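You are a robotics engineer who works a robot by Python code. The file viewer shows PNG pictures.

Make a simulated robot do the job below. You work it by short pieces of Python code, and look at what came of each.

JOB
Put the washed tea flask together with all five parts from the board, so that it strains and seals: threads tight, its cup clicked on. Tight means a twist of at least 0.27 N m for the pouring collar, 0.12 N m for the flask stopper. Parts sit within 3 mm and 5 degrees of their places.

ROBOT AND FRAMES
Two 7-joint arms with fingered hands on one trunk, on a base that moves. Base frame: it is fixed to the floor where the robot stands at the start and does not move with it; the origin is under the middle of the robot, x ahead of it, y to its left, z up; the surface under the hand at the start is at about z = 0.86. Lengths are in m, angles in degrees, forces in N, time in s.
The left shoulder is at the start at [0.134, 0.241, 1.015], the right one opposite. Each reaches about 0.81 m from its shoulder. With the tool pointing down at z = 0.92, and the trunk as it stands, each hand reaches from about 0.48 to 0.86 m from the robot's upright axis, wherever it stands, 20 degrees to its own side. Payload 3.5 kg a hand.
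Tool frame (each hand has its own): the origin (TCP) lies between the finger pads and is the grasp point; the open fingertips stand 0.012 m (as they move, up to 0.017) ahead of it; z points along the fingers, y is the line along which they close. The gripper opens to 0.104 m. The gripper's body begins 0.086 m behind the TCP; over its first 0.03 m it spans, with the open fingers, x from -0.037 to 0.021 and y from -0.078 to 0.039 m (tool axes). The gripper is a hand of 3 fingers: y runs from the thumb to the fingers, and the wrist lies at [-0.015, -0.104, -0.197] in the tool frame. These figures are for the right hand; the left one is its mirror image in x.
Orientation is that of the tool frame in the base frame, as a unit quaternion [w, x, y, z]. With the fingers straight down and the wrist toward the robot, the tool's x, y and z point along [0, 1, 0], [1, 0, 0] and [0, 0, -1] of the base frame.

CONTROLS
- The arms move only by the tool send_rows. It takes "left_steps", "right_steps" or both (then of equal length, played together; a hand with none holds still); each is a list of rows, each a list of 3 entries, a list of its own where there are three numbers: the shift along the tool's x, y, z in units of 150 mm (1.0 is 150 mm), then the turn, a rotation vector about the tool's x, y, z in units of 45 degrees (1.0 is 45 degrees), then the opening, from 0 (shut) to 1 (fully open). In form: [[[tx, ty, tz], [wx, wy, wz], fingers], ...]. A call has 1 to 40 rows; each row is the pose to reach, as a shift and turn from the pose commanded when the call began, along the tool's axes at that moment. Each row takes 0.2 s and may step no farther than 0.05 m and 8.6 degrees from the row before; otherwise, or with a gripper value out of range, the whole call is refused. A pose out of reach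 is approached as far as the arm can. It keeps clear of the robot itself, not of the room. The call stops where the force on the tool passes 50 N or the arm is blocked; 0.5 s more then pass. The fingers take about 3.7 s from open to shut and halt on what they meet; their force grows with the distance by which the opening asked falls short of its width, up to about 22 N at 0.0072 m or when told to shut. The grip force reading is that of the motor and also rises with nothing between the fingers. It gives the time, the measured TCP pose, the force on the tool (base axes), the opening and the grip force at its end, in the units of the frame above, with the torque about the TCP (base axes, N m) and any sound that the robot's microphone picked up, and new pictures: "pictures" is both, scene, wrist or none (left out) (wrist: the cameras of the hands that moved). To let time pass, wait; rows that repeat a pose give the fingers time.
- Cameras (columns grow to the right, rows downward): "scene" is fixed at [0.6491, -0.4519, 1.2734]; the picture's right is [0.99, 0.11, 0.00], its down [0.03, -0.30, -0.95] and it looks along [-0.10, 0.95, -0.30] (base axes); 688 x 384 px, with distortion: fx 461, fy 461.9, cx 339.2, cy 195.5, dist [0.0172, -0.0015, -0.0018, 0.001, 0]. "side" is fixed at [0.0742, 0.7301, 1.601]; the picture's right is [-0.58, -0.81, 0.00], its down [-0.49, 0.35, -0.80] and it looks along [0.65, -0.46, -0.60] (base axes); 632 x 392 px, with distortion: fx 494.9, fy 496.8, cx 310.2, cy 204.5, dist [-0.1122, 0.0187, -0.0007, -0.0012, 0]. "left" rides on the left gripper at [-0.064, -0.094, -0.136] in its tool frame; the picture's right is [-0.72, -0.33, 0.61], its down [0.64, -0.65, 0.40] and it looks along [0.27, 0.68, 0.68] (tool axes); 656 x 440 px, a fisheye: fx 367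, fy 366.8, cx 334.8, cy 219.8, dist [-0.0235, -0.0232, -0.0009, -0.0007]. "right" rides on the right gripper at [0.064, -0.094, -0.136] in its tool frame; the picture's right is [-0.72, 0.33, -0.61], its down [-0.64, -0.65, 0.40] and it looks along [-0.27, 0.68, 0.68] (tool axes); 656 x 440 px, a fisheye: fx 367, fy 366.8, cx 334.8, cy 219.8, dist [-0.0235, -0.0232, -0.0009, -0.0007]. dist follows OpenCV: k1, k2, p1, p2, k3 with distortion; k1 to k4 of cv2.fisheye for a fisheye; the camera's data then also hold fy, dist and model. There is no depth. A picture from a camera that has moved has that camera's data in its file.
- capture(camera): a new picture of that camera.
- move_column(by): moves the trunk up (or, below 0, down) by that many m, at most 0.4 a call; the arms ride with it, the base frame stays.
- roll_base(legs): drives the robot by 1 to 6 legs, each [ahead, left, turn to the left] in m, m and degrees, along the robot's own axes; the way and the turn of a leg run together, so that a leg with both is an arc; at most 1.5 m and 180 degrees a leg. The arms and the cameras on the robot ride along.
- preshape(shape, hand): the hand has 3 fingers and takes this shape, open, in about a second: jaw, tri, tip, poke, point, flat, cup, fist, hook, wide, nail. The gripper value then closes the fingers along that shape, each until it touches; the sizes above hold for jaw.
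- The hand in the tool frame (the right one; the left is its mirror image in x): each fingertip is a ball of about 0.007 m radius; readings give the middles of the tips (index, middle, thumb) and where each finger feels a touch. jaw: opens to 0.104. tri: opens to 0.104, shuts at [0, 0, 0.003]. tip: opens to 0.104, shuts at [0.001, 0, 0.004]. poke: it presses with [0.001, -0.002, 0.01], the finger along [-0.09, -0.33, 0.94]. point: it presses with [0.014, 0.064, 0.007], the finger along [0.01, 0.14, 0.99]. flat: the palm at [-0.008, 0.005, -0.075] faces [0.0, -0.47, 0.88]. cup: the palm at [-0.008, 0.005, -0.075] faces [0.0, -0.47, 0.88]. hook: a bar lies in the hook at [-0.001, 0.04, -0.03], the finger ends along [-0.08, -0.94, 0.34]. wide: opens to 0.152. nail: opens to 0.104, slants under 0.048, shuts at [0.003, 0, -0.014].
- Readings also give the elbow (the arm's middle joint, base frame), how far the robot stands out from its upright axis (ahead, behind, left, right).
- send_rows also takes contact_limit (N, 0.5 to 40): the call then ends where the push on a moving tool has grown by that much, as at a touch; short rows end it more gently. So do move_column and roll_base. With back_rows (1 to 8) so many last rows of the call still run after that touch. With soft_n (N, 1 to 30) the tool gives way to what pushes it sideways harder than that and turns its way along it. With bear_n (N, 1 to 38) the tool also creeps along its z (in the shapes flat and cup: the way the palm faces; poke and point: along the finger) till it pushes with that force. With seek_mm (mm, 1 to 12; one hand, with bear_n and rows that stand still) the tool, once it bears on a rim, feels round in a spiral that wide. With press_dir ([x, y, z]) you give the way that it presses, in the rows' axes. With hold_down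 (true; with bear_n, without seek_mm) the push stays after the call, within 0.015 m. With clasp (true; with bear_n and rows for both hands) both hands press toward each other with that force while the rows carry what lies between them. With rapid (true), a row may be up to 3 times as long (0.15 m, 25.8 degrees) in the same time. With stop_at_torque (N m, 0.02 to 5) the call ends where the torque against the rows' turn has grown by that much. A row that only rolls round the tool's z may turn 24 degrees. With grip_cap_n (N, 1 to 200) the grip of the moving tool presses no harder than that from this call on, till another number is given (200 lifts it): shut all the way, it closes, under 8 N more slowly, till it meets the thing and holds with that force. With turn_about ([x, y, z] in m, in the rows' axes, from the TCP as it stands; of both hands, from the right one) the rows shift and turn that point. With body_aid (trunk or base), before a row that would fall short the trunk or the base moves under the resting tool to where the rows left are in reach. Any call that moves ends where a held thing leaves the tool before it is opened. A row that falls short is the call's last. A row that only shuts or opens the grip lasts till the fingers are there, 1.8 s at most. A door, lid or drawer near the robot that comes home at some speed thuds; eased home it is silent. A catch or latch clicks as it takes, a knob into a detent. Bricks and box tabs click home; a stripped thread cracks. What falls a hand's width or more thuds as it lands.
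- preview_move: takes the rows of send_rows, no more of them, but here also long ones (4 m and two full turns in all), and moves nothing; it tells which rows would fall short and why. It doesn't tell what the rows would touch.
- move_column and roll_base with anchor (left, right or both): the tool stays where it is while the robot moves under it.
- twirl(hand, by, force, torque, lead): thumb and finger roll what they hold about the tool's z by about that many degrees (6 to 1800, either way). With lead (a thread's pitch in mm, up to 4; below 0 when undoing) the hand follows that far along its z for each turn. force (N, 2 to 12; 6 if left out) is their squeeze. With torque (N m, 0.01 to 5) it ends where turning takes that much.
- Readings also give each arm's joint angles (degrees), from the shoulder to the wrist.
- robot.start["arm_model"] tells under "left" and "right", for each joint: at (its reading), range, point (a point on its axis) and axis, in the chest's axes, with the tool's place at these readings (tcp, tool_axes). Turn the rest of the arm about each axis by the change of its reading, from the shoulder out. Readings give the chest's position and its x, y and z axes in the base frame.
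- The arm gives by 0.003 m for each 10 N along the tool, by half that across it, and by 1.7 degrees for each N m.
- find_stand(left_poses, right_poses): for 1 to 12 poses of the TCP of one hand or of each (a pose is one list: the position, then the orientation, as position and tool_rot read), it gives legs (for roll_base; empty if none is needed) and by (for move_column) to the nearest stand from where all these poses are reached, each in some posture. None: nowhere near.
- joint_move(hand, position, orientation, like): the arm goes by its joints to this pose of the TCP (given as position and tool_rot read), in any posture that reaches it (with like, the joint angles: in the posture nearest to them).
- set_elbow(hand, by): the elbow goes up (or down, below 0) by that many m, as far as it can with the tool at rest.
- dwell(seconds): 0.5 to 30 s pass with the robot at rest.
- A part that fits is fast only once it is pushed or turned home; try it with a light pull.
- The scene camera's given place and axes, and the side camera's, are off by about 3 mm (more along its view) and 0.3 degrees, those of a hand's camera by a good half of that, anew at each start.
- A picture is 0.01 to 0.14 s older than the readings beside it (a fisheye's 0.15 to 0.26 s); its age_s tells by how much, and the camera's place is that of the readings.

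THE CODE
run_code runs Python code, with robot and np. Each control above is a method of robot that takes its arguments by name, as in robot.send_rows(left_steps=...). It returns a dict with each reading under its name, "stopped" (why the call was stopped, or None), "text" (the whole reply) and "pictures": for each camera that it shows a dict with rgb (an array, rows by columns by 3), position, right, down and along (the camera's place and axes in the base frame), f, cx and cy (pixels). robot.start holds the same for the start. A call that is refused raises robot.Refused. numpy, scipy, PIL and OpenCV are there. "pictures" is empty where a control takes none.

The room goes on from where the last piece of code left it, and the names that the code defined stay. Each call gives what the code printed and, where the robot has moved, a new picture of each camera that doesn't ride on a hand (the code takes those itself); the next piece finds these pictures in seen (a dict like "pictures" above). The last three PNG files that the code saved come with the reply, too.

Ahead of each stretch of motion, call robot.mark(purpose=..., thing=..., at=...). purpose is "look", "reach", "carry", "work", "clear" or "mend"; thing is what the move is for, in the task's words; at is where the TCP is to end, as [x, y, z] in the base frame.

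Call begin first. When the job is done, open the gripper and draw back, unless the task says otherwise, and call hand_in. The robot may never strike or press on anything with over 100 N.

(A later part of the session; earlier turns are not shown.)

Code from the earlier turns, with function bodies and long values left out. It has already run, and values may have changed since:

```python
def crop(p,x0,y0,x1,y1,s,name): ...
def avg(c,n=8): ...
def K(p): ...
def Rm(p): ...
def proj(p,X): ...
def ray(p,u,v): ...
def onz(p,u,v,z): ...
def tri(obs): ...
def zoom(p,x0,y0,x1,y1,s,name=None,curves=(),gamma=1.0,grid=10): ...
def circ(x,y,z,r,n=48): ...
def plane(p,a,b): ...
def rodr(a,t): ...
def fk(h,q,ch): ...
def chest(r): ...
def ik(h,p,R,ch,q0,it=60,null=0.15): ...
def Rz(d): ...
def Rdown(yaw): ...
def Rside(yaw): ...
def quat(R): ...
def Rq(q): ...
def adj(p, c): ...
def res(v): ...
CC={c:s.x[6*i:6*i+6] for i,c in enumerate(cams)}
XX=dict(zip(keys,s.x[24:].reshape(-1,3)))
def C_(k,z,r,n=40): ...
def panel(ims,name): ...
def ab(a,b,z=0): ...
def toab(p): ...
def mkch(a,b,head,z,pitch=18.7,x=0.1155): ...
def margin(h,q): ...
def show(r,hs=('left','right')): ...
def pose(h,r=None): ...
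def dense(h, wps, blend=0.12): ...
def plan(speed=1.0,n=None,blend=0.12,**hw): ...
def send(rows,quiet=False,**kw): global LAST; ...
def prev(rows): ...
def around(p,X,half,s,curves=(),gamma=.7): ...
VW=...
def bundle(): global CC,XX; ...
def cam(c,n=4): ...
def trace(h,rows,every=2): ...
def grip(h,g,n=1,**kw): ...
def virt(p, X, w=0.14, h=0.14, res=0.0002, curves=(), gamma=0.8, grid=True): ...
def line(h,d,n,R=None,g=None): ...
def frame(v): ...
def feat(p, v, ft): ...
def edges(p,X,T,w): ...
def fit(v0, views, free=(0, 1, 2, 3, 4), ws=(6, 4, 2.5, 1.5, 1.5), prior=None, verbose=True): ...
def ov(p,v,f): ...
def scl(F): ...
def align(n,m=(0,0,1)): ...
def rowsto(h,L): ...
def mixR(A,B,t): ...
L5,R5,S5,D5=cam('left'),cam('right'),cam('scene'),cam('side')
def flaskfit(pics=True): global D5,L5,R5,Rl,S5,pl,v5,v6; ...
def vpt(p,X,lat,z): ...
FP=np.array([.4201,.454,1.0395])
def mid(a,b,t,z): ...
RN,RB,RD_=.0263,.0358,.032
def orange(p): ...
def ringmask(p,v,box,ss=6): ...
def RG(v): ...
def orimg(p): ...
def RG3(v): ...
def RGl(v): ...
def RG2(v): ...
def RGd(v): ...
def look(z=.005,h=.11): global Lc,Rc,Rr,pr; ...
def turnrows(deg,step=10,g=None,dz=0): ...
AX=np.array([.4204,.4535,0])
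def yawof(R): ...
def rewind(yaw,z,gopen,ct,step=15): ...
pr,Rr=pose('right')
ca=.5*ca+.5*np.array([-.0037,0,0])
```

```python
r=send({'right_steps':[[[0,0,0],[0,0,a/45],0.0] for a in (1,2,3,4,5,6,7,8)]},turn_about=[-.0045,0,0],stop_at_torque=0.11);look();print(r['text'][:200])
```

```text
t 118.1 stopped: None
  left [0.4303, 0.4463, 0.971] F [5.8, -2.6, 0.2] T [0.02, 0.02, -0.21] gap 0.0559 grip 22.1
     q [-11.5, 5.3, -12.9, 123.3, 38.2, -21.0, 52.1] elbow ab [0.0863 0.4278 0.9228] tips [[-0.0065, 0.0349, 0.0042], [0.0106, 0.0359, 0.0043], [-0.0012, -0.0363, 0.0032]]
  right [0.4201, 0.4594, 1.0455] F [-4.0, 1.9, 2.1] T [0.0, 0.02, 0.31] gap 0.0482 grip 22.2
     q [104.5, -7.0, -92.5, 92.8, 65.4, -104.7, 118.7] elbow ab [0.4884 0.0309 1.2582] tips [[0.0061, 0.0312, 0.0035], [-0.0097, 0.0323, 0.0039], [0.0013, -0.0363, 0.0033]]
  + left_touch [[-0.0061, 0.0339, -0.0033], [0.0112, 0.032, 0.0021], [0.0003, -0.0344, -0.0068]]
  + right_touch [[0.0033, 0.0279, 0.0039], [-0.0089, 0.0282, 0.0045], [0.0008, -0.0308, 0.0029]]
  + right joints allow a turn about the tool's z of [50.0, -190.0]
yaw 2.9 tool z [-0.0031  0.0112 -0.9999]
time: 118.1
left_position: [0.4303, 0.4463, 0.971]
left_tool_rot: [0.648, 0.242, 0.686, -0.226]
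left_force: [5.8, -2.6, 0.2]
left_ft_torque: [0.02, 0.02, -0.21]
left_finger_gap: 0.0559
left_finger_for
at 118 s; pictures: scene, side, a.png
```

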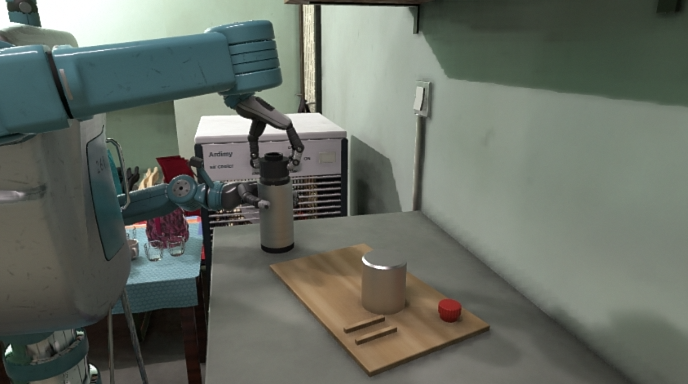

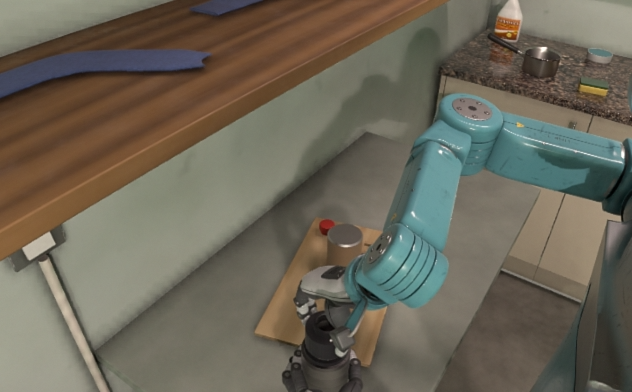

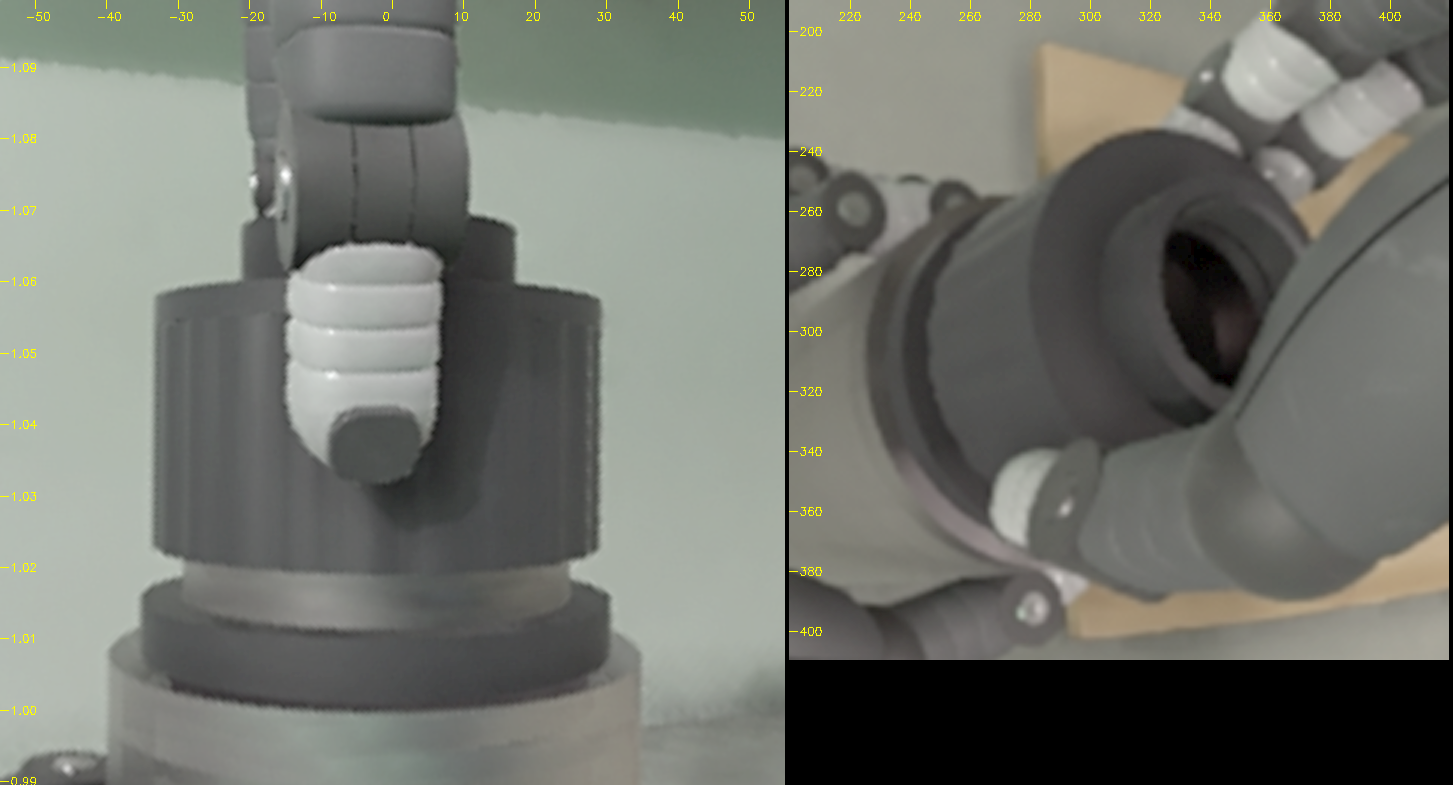

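```python
rows={'right_steps':[[[0,0,0],[0,0,a/45],0.0] for a in (0,0,0,1,2.5,4,5.5,7,8.5,10,11.5,13,14.5)]}
r=send(rows,turn_about=[-.004,0,0],bear_n=11,stop_at_torque=0.14);look();print(r['text'][:200])
```

```text
t 121.5 stopped: stopped in row 11 (right hand): the torque grew by the amount asked; the commanded pose is now the measured one
  left [0.4312, 0.4451, 0.9697] F [3.4, -1.2, -0.8] T [-0.02, 0.04, -0.33] gap 0.0541 grip 22.2
     q [-10.9, 6.1, -13.2, 123.0, 39.0, -21.4, 52.3] elbow ab [0.0899 0.4354 0.9224] tips [[-0.0074, 0.034, 0.0041], [0.0115, 0.0355, 0.0022], [-0.0008, -0.0355, 0.0036]]
  right [0.4185, 0.4606, 1.0461] F [-3.5, -0.8, 2.2] T [0.04, 0.1, 0.34] gap 0.049 grip 22.5
     q [103.6, -9.9, -91.9, 88.4, 66.7, -109.1, 124.6] elbow ab [0.4824 0.0438 1.2528] tips [[0.0061, 0.0312, 0.0035], [-0.0122, 0.0325, 0.0038], [0.0013, -0.0363, 0.0033]]
  + left_touch [[-0.0067, 0.0342, -0.006], [0.0112, 0.0296, 0.0011], [-0.0002, -0.0322, -0.0045]]
  + right_touch [[0.004, 0.0273, 0.0036], [-0.0105, 0.0282, 0.0044], [0.0008, -0.0317, 0.0031]]
  + right joints allow a turn about the tool's z of [40.0, -200.0]
  + stopped in row 11 (right hand) the torque grew by the amount asked; the commanded pose is now the measured one
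yaw -5.8 tool z [-0.0008  0.0128 -0.9999]
time: 121.5
left_position: [0.4312, 0.4451, 0.9697]
left_tool_rot: [0.646, 0.246, 0.684, -0.234]
left_force: [3.4, -1.2, -0.8]
left_ft_torque: [-0.02, 0.04, -0.33]
left_finger_gap: 0.0541
left_finger_
at 122 s; pictures: scene, side, a.png
```

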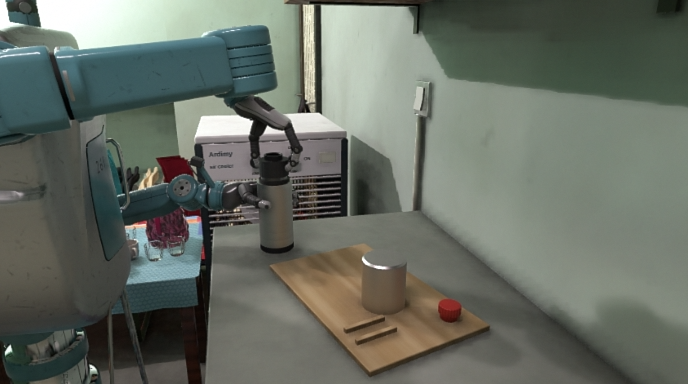

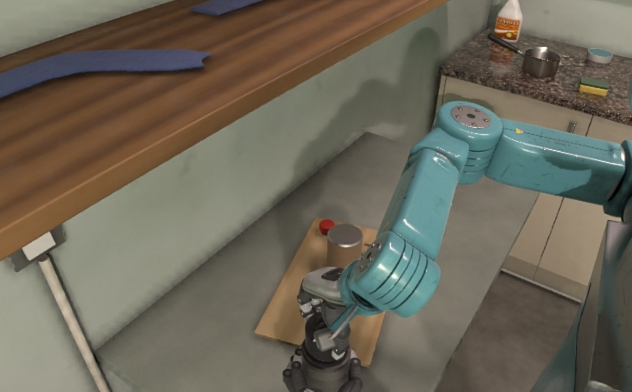

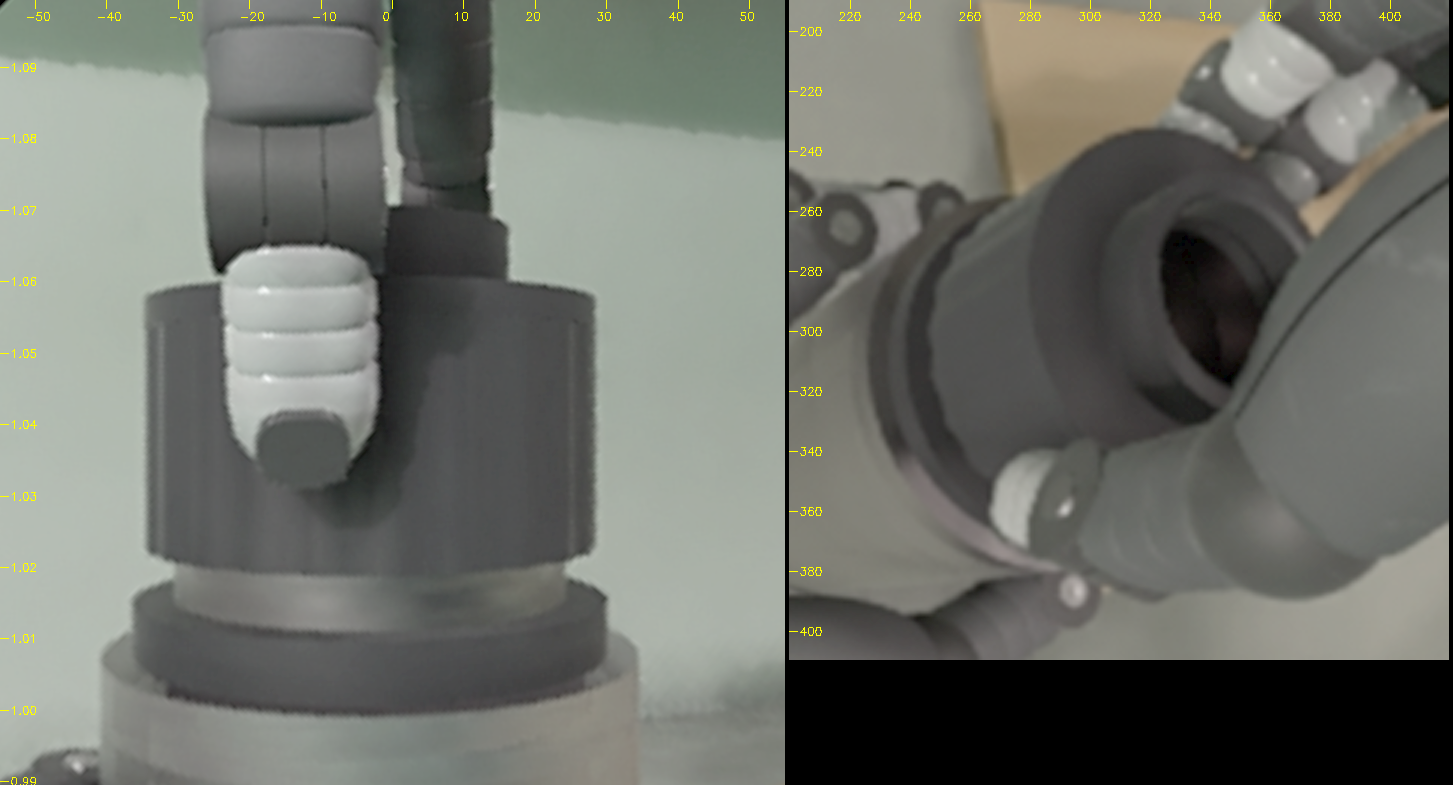

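```python
robot.mark(purpose='clear',thing='pouring collar',at=(pr+[0,0,.05]).tolist())
r=grip('right',.66,quiet=True)
Rk=Rdown(60);pr,Rr=pose('right')
gs=np.r_[XX['stopper'][:2],.892]-Rk@np.array([-.0025,-.0005,0])
robot.mark(purpose='reach',thing='flask stopper',at=gs.tolist())
rows=plan(right=[(pr+[0,0,.05],Rdown(2),.66),(mid(pr,gs,.2,1.11),Rdown(20),.62),(mid(pr,gs,.93,1.01),Rk,.48),(mid(pr,gs,1,.95),Rk,.48),(gs,Rk,.48)],speed=.8)
r=send(rows)
Lc,Rc,Dc,Sc=cam('left'),cam('right'),cam('side'),cam('scene');pr,Rr=pose('right')
SP=[('c',0,.0172,-180,180),('c',-.012,.0175,-80,40)]
vs=fit([*XX['stopper'][:2],.8938,0,0],[(Rc,SP)],free=(0,1));print(Rr.T@(vs[:3]-pr))
panel([virt(Lc,FP+[0,0,-.02],w=.11,h=.13,res=.00017,gamma=.7),zoom(Rc,230,200,420,390,4,gamma=.7,grid=20,curves=ov(Rc,vs,SP))],'a.png')
panel([around(Sc,vs[:3],30,10),around(Dc,FP+[0,0,.01],30,10)],'b.png')
```

```text
t 128.1 stopped: None
  left [0.4308, 0.4466, 0.9709] F [0.6, -0.4, 0.5] T [-0.05, -0.03, 0.01] gap 0.0541 grip 22.1
     q [-11.3, 5.6, -13.0, 123.0, 38.5, -21.0, 52.1] elbow ab [0.0866 0.429  0.9219] tips [[-0.0074, 0.034, 0.0041], [0.0109, 0.0343, 0.0032], [-0.0008, -0.0355, 0.0036]]
  right [0.7517, 0.2003, 0.894] F [-0.1, -0.5, 0.6] T [-0.01, -0.02, 0.02] gap 0.0501 grip 0.0
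     q [81.0, 43.9, -88.4, 62.4, 98.5, -41.6, -23.3] elbow ab [ 0.4488 -0.2304  1.1579] tips [[0.0054, 0.0317, 0.0035], [-0.0116, 0.0315, 0.0036], [0.0001, -0.0326, 0.003]]
  + left_touch [[-0.0069, 0.032, -0.0055], [0.0111, 0.0299, 0.0012], [-0.0008, -0.0329, -0.0062]]
  + right joints allow a turn about the tool's z of [10.0, -30.0]
fit [0.7526 0.1976 0.8938 0.     0.    ] tilt 0.0 deg med res [0.36]
[-0.0021 -0.0019  0.0002]
at 128 s; pictures: scene, side, a.png, b.png
```

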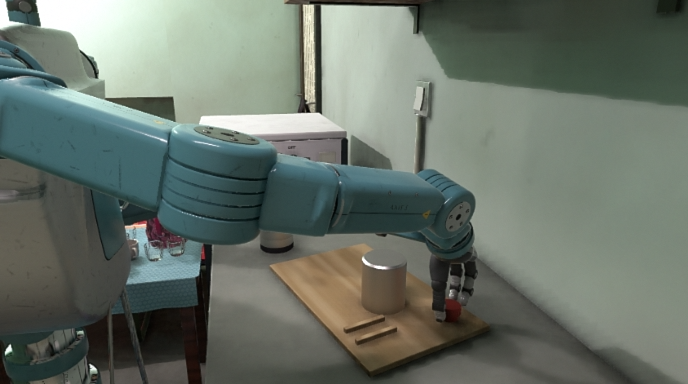

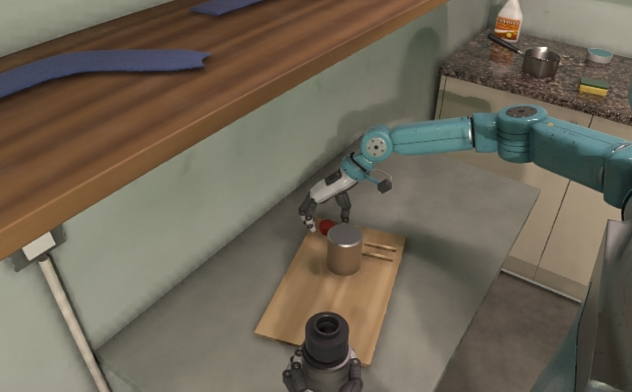

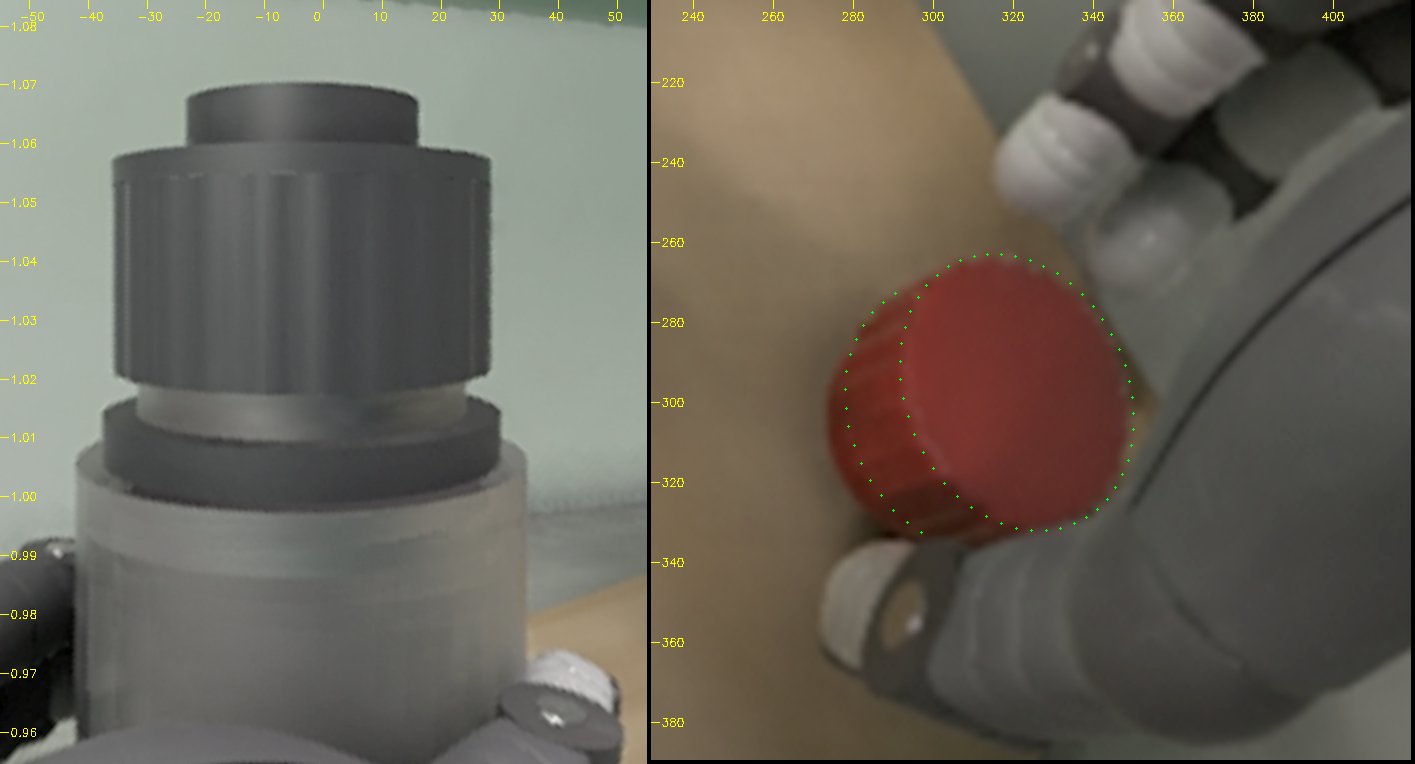

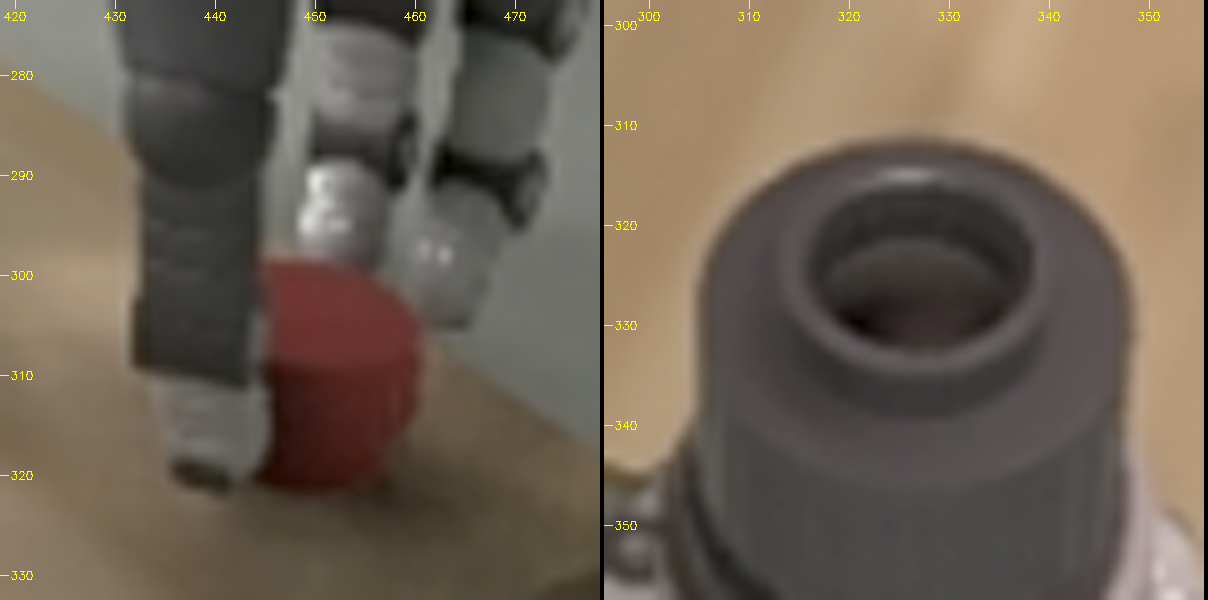

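```python
d=[0,-.0012/.15,.003/.15]
r=send({'right_steps':[[d,[0,0,0],.43],[d,[0,0,0],0.0]]})
Rc,Lc,Dc,Sc=cam('right'),cam('left'),cam('side'),cam('scene');pr,Rr=pose('right')
SP=[('c',0,.0172,-180,180),('c',-.015,.0175,-80,30)]
vs=fit([*vs[:3],0,0],[(Rc,SP)],free=(0,1,3,4));print(Rr.T@(vs[:3]-pr))
# flask with collar, origin at the spout's top
AL=[('s',-.001,-.008,.0183,1),('s',-.001,-.008,.0183,-1),('s',-.012,-.042,.0297,1),('s',-.012,-.042,.0297,-1),('s',-.062,-.07,RB,-1),('s',-.062,-.09,RB,1)]
AD=[('c',0,.0145,-180,180),('c',-.009,.0297,95,265),('s',-.012,-.03,.0297,1),('s',-.012,-.03,.0297,-1)]
va=fit([.414,.457,1.0665,0,0],[(Lc,AL),(Dc,AD)],free=(0,1,2,4),ws=(8,6,4,2,1.5))
FB=[('c',0,RB,-85,85),('c',.009,RB,-85,85)]
S5b=adj(VW['scene'][1],CC['scene']);S5b['rgb']=S5['rgb'];S5b.pop('sm',None)
vb0=fit([.4202,.4538,.862,0,0],[(S5b,FB)],free=(0,1),ws=(6,4,4));vb=fit([.4202,.4538,.862,0,0],[(Sc,FB)],free=(0,1),ws=(8,6,4,4))
panel([zoom(Rc,230,200,420,390,4,gamma=.7,grid=20,curves=ov(Rc,vs,SP)),around(S5b,vb0[:3],25,8,ov(S5b,vb0,FB)),around(Sc,vb0[:3],25,8,ov(Sc,vb0,FB))],'a.png')
```

```text
t 130.0 stopped: None
  left [0.4308, 0.4466, 0.9708] F [1.5, 0.4, -0.3] T [-0.07, 0.03, 0.02] gap 0.0541 grip 22.0
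     q [-11.3, 5.6, -13.0, 123.0, 38.5, -21.0, 52.1] elbow ab [0.0866 0.429  0.9219] tips [[-0.0074, 0.034, 0.0041], [0.0109, 0.0343, 0.0032], [-0.0008, -0.0355, 0.0036]]
  right [0.7509, 0.198, 0.8888] F [0.8, -1.1, -0.5] T [0.03, 0.01, 0.02] gap 0.0266 grip 15.4
     q [80.4, 43.8, -88.0, 62.1, 98.9, -41.5, -24.5] elbow ab [ 0.4496 -0.2294  1.1542] tips [[0.0065, 0.0201, 0.0035], [-0.0114, 0.0197, 0.0044], [-0.0004, -0.0226, 0.0031]]
  + left_touch [[-0.0065, 0.0322, -0.0047], [0.0109, 0.03, -0.0001], [-0.0009, -0.0326, -0.0054]]
  + right_touch [[0.0046, 0.0158, 0.0042], [-0.0092, 0.0156, 0.0037], [0.0004, -0.0178, 0.0036]]
  + right joints allow a turn about the tool's z of [10.0, -30.0]
fit [ 0.7509  0.1975  0.8938 -0.3959 -0.0378] tilt 22.8 deg med res [0.23]
[-0.0003 -0.0004 -0.005 ]
fit [0.4146 0.4582 1.0677 0.     0.0078] tilt 0.4 deg med res [0.13, 0.24]
fit [0.4206 0.4552 0.862  0.     0.    ] tilt 0.0 deg med res [0.68]
fit [0.4159 0.4593 0.862  0.     0.    ] tilt 0.0 deg med res [0.66]
at 130 s; pictures: scene, side, a.png
```

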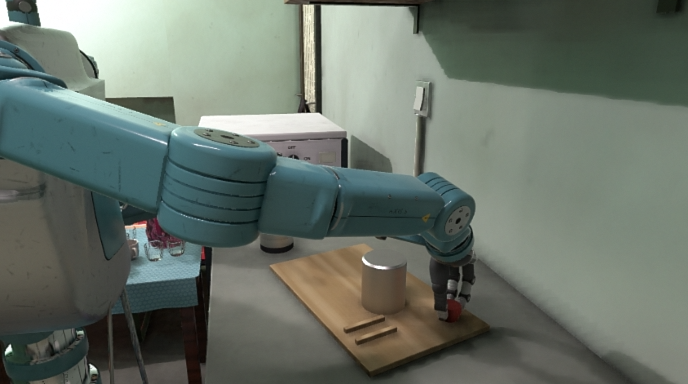

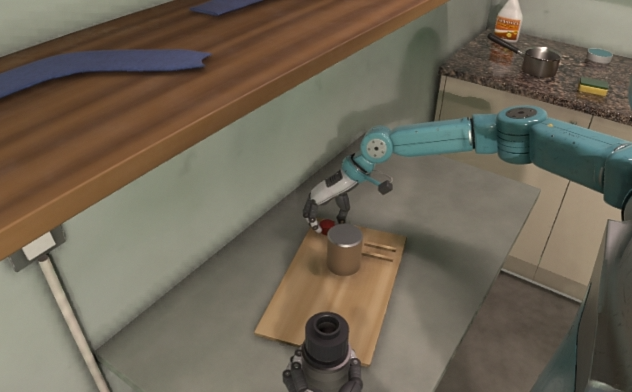

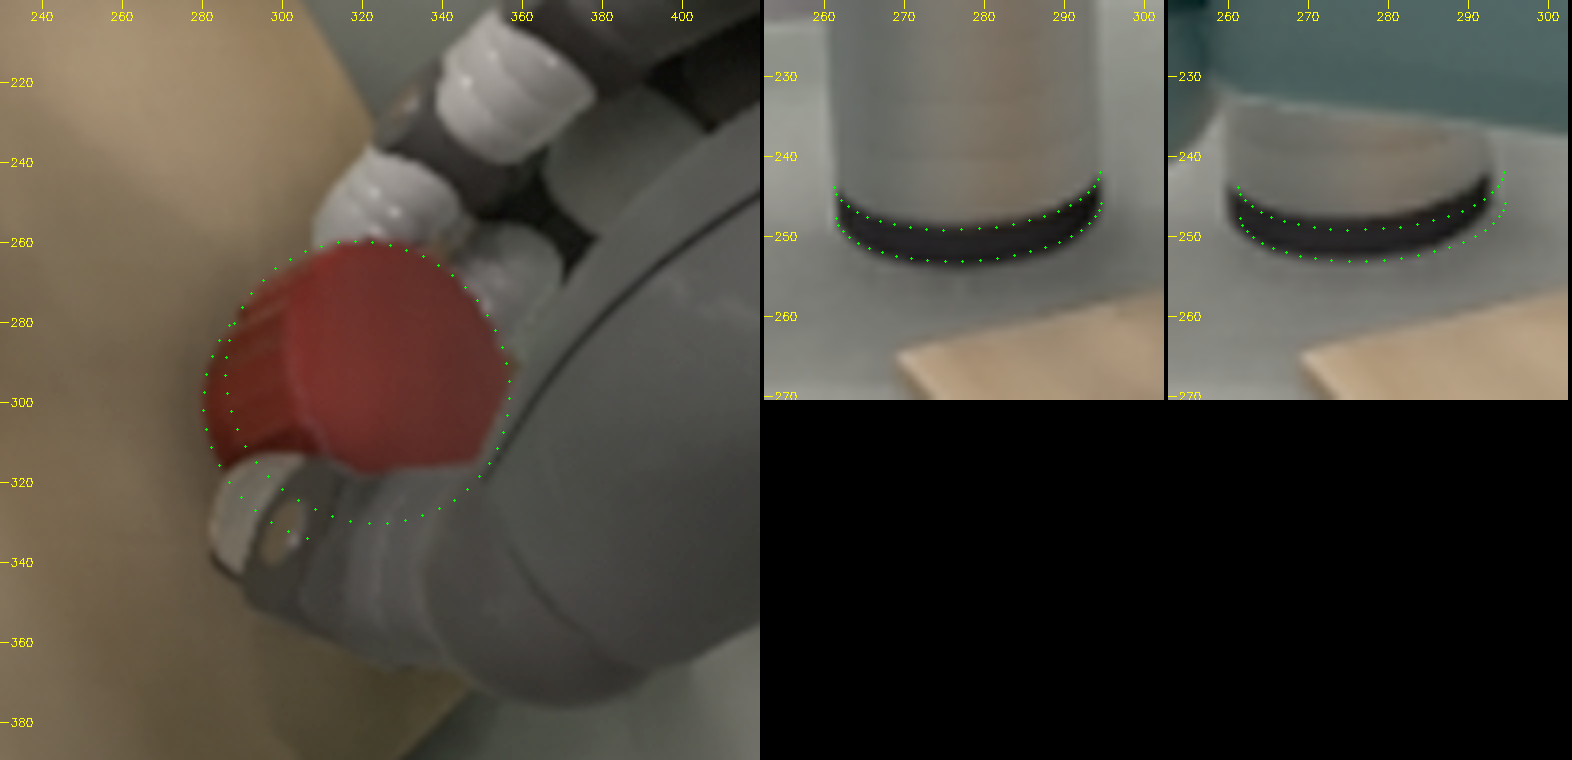

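```python
AX=np.array([.4146,.4582,0]);FP=np.r_[AX[:2],1.0395]
Rt=Rdown(145);ct=np.array([-.0025,-.001,0]);hov=np.r_[AX[:2],1.094]-Rt@ct
rows=plan(right=[(np.r_[pr[:2],.975],None,0),(mid(pr,hov,.25,1.04),Rdown(75),0),(mid(pr,hov,.65,1.09),Rdown(115),0),(mid(pr,hov,.92,1.10),Rdown(140),0),(hov,Rt,0)],speed=.75)
trace('right',rows,3)
robot.mark(purpose='carry',thing='flask stopper',at=[*hov[:2],1.082])
r=send(rows)
look(.035,.10);Sc,Dc=cam('scene'),cam('side')
panel([virt(Sc,FP+[0,0,.02],w=.11,h=.12,res=.00016,gamma=.7),around(Dc,FP+[0,0,.03],35,10)],'b.png')
```

```text
0 [ 0.7738 -0.0654  0.8921] [ 80.  44. -86.  63.  97. -42. -23.] 0.000 el [ 0.4464 -0.2313  1.1538] wr [ 0.7047 -0.1448  1.0895]
3 [ 0.7738 -0.0654  0.9347] [ 82.  46. -81.  67.  93. -49. -20.] 0.000 el [ 0.4434 -0.2396  1.1655] wr [ 0.7046 -0.1448  1.132 ]
6 [ 0.7547 -0.0359  0.9964] [ 86.  48. -77.  76.  91. -57. -16.] 0.000 el [ 0.4422 -0.2459  1.1841] wr [ 0.6925 -0.1209  1.1937]
9 [0.7155 0.0244 1.0393] [ 88.  46. -74.  85.  91. -64. -14.] 0.000 el [ 0.4493 -0.2379  1.1936] wr [ 0.6694 -0.0703  1.2366]
12 [0.6786 0.0812 1.06  ] [ 88.  40. -70.  87.  96. -69. -22.] 0.000 el [ 0.465  -0.2133  1.194 ] wr [ 0.6597 -0.0224  1.2573]
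15 [0.6417 0.1379 1.0799] [ 89.  32. -68.  86. 101. -75. -30.] 0.000 el [ 0.4835 -0.1756  1.197 ] wr [0.6519 0.033  1.2772]
18 [0.6035 0.1968 1.0931] [ 91.  22. -67.  83. 104. -80. -38.] 0.000 el [ 0.4991 -0.1246  1.2007] wr [0.642  0.0987 1.2904]
21 [0.5653 0.2556 1.0991] [ 92.  10. -67.  76. 107. -85. -46.] 0.000 el [ 0.5056 -0.0636  1.2055] wr [0.6281 0.1711 1.2964]
24 [0.5434 0.2893 1.0946] [ 92.   4. -68.  73. 107. -86. -50.] 0.000 el [ 0.5036 -0.0289  1.2052] wr [0.6155 0.2125 1.2919]
25 [0.5417 0.2919 1.094 ] [ 92.   3. -68.  72. 107. -86. -50.] 0.000 el [ 0.5033 -0.0262  1.2049] wr [0.6144 0.2157 1.2913]
t 135.7 stopped: None
  left [0.4307, 0.4465, 0.9713] F [-0.1, 0.3, 2.3] T [-0.01, -0.05, -0.01] gap 0.0536 grip 21.9
     q [-11.3, 5.5, -13.0, 123.1, 38.4, -21.1, 52.1] elbow ab [0.0866 0.429  0.9219] tips [[-0.0042, 0.034, 0.0033], [0.0109, 0.0343, 0.0032], [0.0, -0.0352, 0.0029]]
  right [0.4125, 0.4589, 1.0947] F [-0.2, -0.2, -0.8] T [-0.02, 0.05, 0.01] gap 0.0273 grip 16.8
     q [99.0, 5.2, -79.1, 71.9, 118.0, -78.8, -53.1] elbow ab [ 0.503  -0.0344  1.2361] tips [[0.0063, 0.0199, 0.0044], [-0.0114, 0.0197, 0.0044], [-0.0004, -0.0226, 0.0031]]
  + left_touch [[-0.0062, 0.0315, -0.0048], [0.0105, 0.0295, 0.0002], [-0.0004, -0.032, -0.0065]]
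  + right_touch [[0.0043, 0.0156, 0.0038], [-0.0089, 0.016, 0.0045], [-0.0005, -0.0172, 0.003]]
  + right joints allow a turn about the tool's z of [190.0, -50.0]
yaw 145.0 tool z [ 0.0036 -0.0026 -1.    ]
at 136 s; pictures: scene, side, a.png, b.png
```

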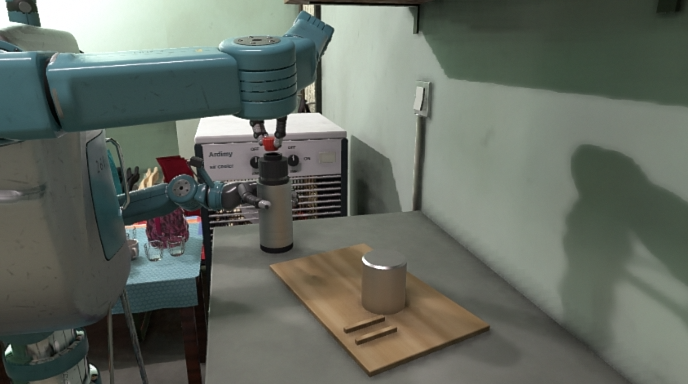

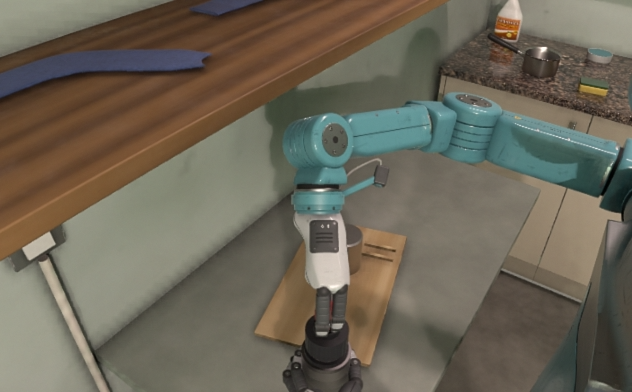

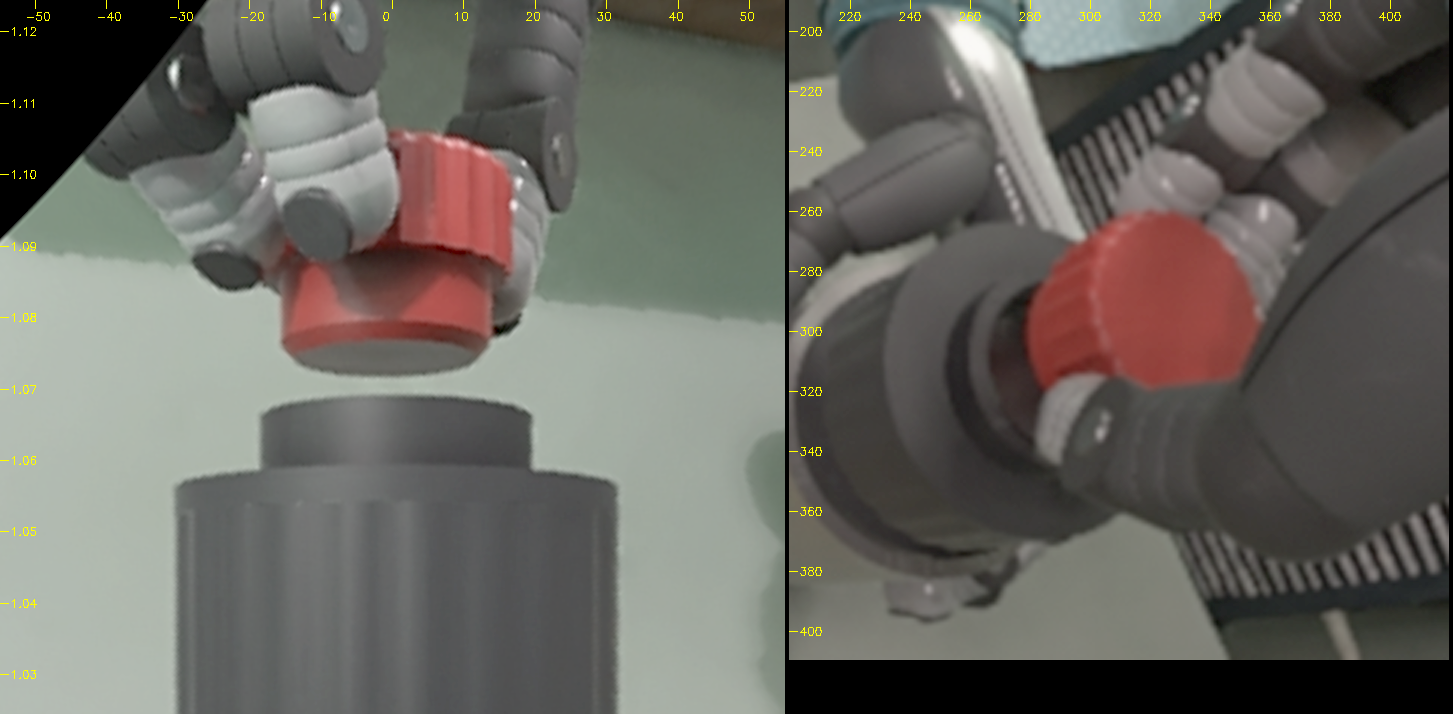

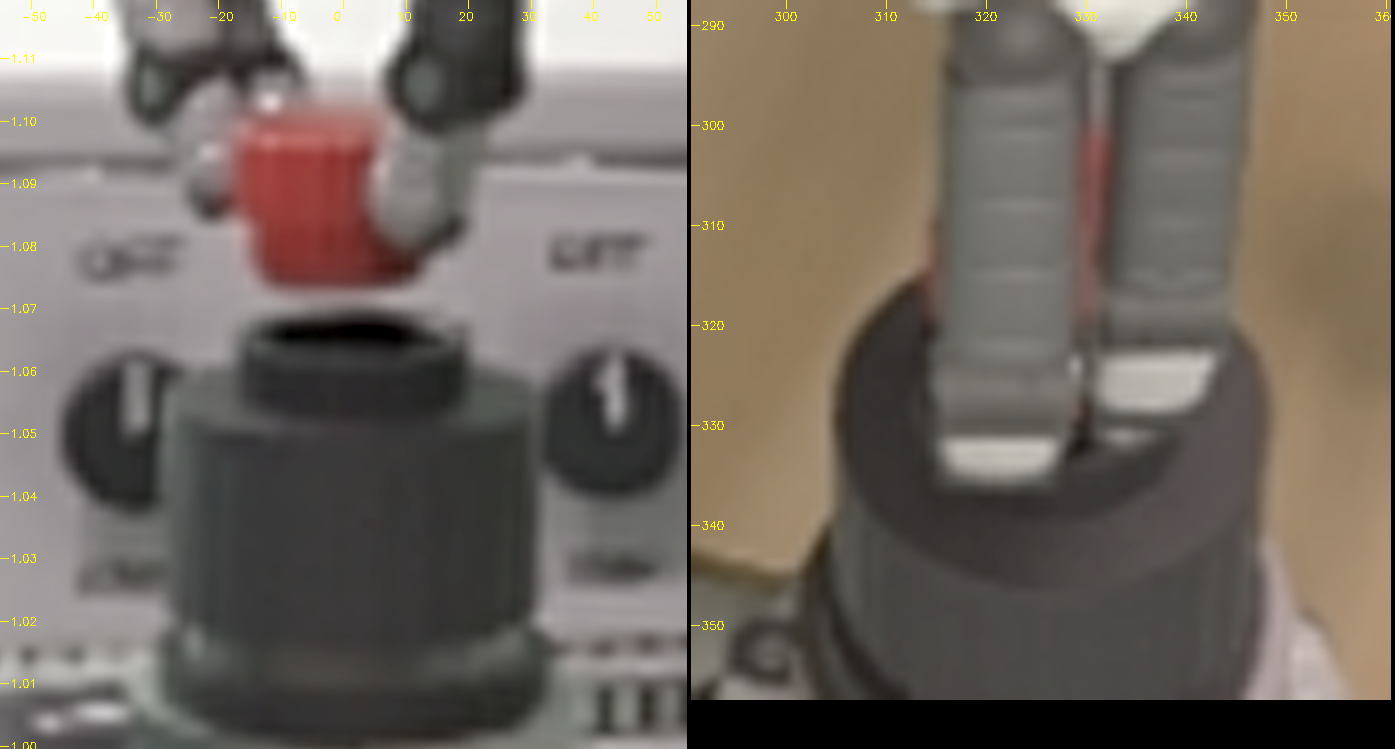

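```python
SP=[('c',0,.0172,-190,-80),('c',0,.0172,-70,10),('c',-.0145,.0175,-80,10)]
vs=fit([*(pr+Rr@[-.003,0,-.005]),0,0],[(Rc,SP)],free=(0,1),ws=(5,4,3,2));print(Rr.T@(vs[:3]-pr))
SO=[('c',0,.0146,-75,45),('c',-.009,.0297,-120,85),('c',-.009,.0183,-70,50)]
vo=fit([*AX[:2],1.0667,0,0],[(Rc,SO)],free=(0,1),ws=(5,4,3,2))
panel([zoom(Rc,200,220,380,400,5,gamma=.6,grid=20,curves=ov(Rc,vs,SP)+ov(Rc,vo,SO))],'a.png')
```

```text
fit [0.4143 0.4589 1.0997 0.     0.    ] tilt 0.0 deg med res [0.39]
[-0.001  -0.0016 -0.005 ]
fit [0.4154 0.4576 1.0667 0.     0.    ] tilt 0.0 deg med res [0.26]
at 136 s; pictures: a.png
```

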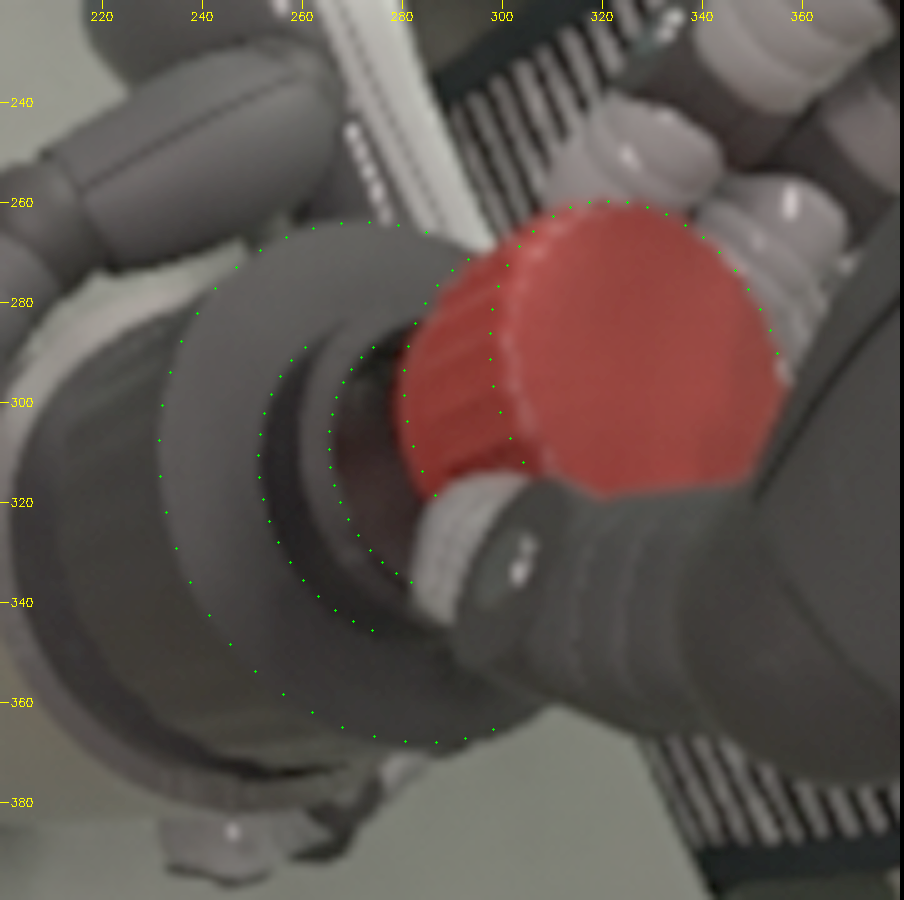

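```python
t=pr+[.0017,-.0013,0]
r=send(rowsto('right',[(t-[0,0,d],None,0) for d in [.002,.005,.007]]),contact_limit=3)
look(.035,.10);Sc=cam('scene',6)
vs=fit([*(pr+Rr@[-.001,-.0016,-.005]),0,0],[(Rc,SP)],free=(0,1),ws=(4,3,2))
vo=fit([*AX[:2],1.0667,0,0],[(Rc,SO[1:])],free=(0,1),ws=(5,4,3,2))
panel([virt(Sc,FP+[0,0,.03],w=.08,h=.08,res=.0001,gamma=.7)],'b.png')
```

```text
t 136.7 stopped: None
  left [0.4306, 0.4466, 0.9713] F [0.7, -0.2, 1.4] T [0.0, 0.02, -0.02] gap 0.0536 grip 21.9
     q [-11.3, 5.5, -13.0, 123.1, 38.4, -21.1, 52.1] elbow ab [0.0866 0.429  0.9219] tips [[-0.0042, 0.034, 0.0033], [0.0109, 0.0343, 0.0032], [0.0, -0.0352, 0.0029]]
  right [0.4138, 0.4563, 1.0874] F [-0.1, 0.4, -0.5] T [0.02, -0.01, 0.02] gap 0.0273 grip 17.1
     q [98.2, 5.5, -79.2, 72.1, 117.4, -78.5, -53.6] elbow ab [ 0.5065 -0.0347  1.2338] tips [[0.0063, 0.0199, 0.0044], [-0.0114, 0.0197, 0.0044], [-0.0004, -0.0226, 0.0031]]
  + left_touch [[-0.0063, 0.0318, -0.005], [0.0108, 0.0298, 0.0008], [0.0005, -0.0325, -0.0052]]
  + right_touch [[0.0036, 0.0157, 0.0038], [-0.0083, 0.0157, 0.0041], [0.0003, -0.0169, 0.0023]]
  + right joints allow a turn about the tool's z of [190.0, -50.0]
yaw 145.0 tool z [ 0.0054 -0.0017 -1.    ]
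fit [0.4175 0.4552 1.0924 0.     0.    ] tilt 0.0 deg med res [0.42]
fit [0.4158 0.4585 1.0667 0.     0.    ] tilt 0.0 deg med res [0.26]
at 137 s; pictures: scene, side, a.png, b.png
```

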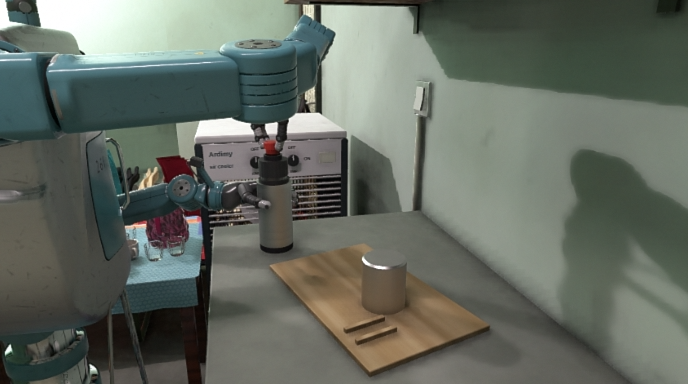

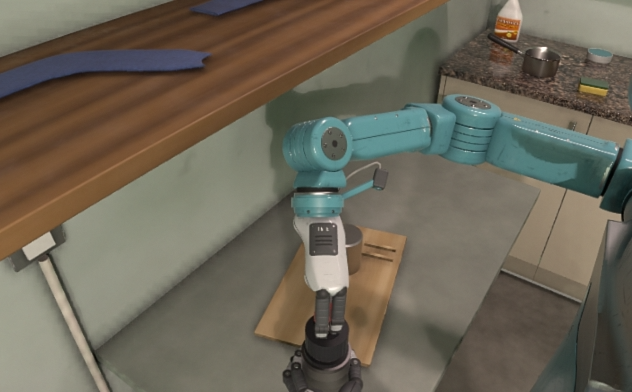

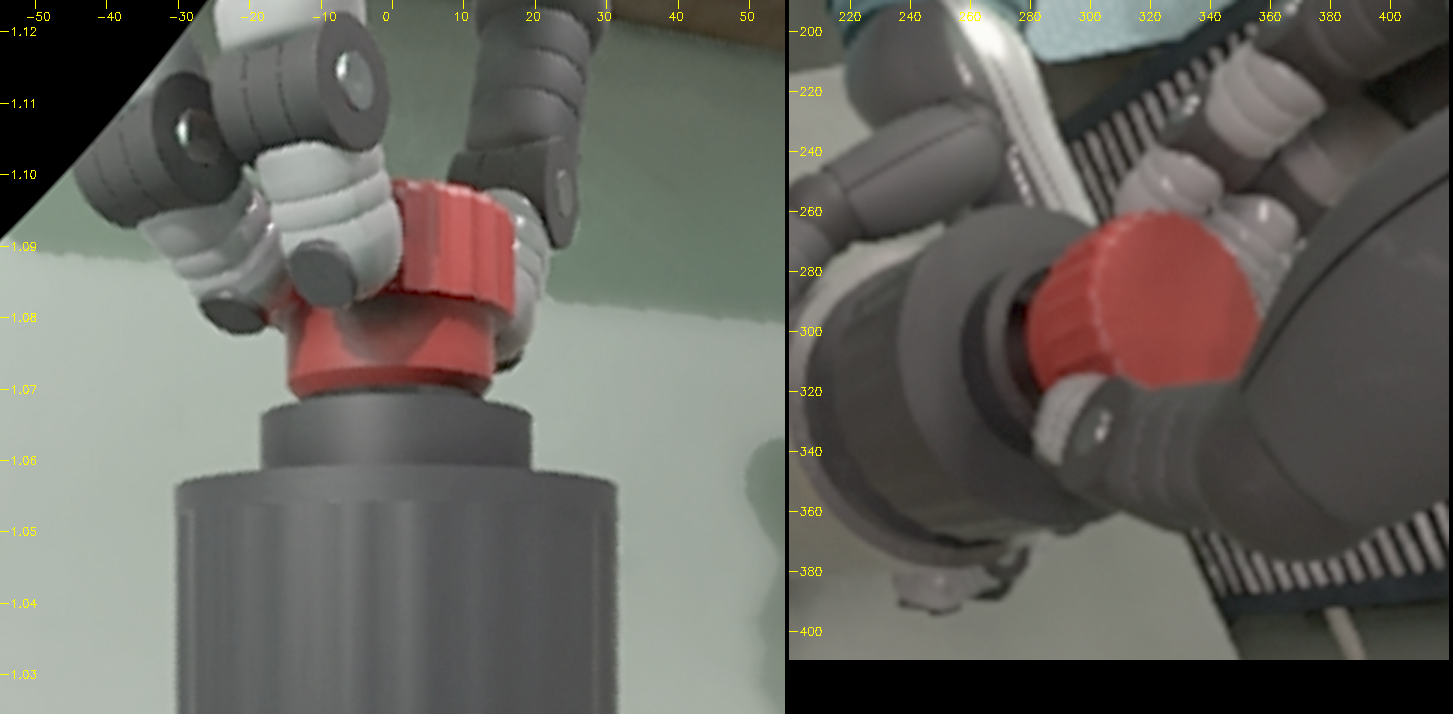

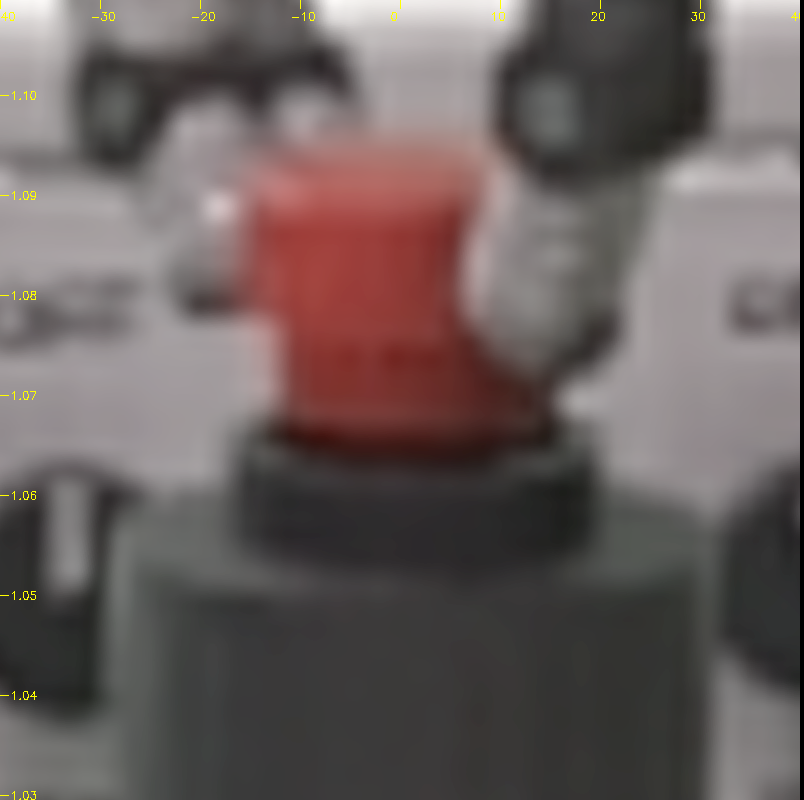

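```python
t=pr+[0,-.0007,0]
r=send(rowsto('right',[(t-[0,0,d],None,0) for d in [.001,.003,.005,.0065,.008,.0095,.011,.0125]]),contact_limit=3.5)
look(.035,.10)
```

```text
t 138.8 stopped: stopped in row 8 (right hand): the force on the tool changed by as much as was asked; the commanded pose now lies on the row's line, as far along as the tool got
  left [0.4304, 0.4466, 0.9711] F [0.6, 0.4, 1.2] T [-0.06, 0.04, -0.01] gap 0.0531 grip 21.9
     q [-11.3, 5.5, -12.9, 123.2, 38.4, -21.3, 52.2] elbow ab [0.0866 0.429  0.9219] tips [[-0.0061, 0.0331, 0.0041], [0.0109, 0.0343, 0.0032], [0.0003, -0.0353, 0.0021]]
  right [0.4136, 0.4561, 1.0799] F [-0.1, 0.9, 0.4] T [0.01, 0.04, 0.03] gap 0.0274 grip 21.8
     q [97.2, 5.9, -79.4, 72.9, 116.7, -77.9, -53.6] elbow ab [ 0.5059 -0.0368  1.2274] tips [[0.0071, 0.0183, 0.0028], [-0.0106, 0.0194, 0.0028], [-0.0004, -0.0226, 0.0031]]
  + left_touch [[-0.0061, 0.0316, -0.0038], [0.0103, 0.0297, 0.001], [0.0001, -0.032, -0.0061]]
  + right_touch [[0.0045, 0.0161, 0.0031], [-0.0096, 0.0146, 0.0039], [-0.0013, -0.0171, 0.0032]]
  + right joints allow a turn about the tool's z of [190.0, -50.0]
  + stopped in row 8 (right hand) the force on the tool changed by as much as was asked; the commanded pose now lies on the row's line, as far along as the tool got
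yaw 145.0 tool z [ 0.0054 -0.0017 -1.    ]
at 139 s; pictures: scene, side, a.png
```

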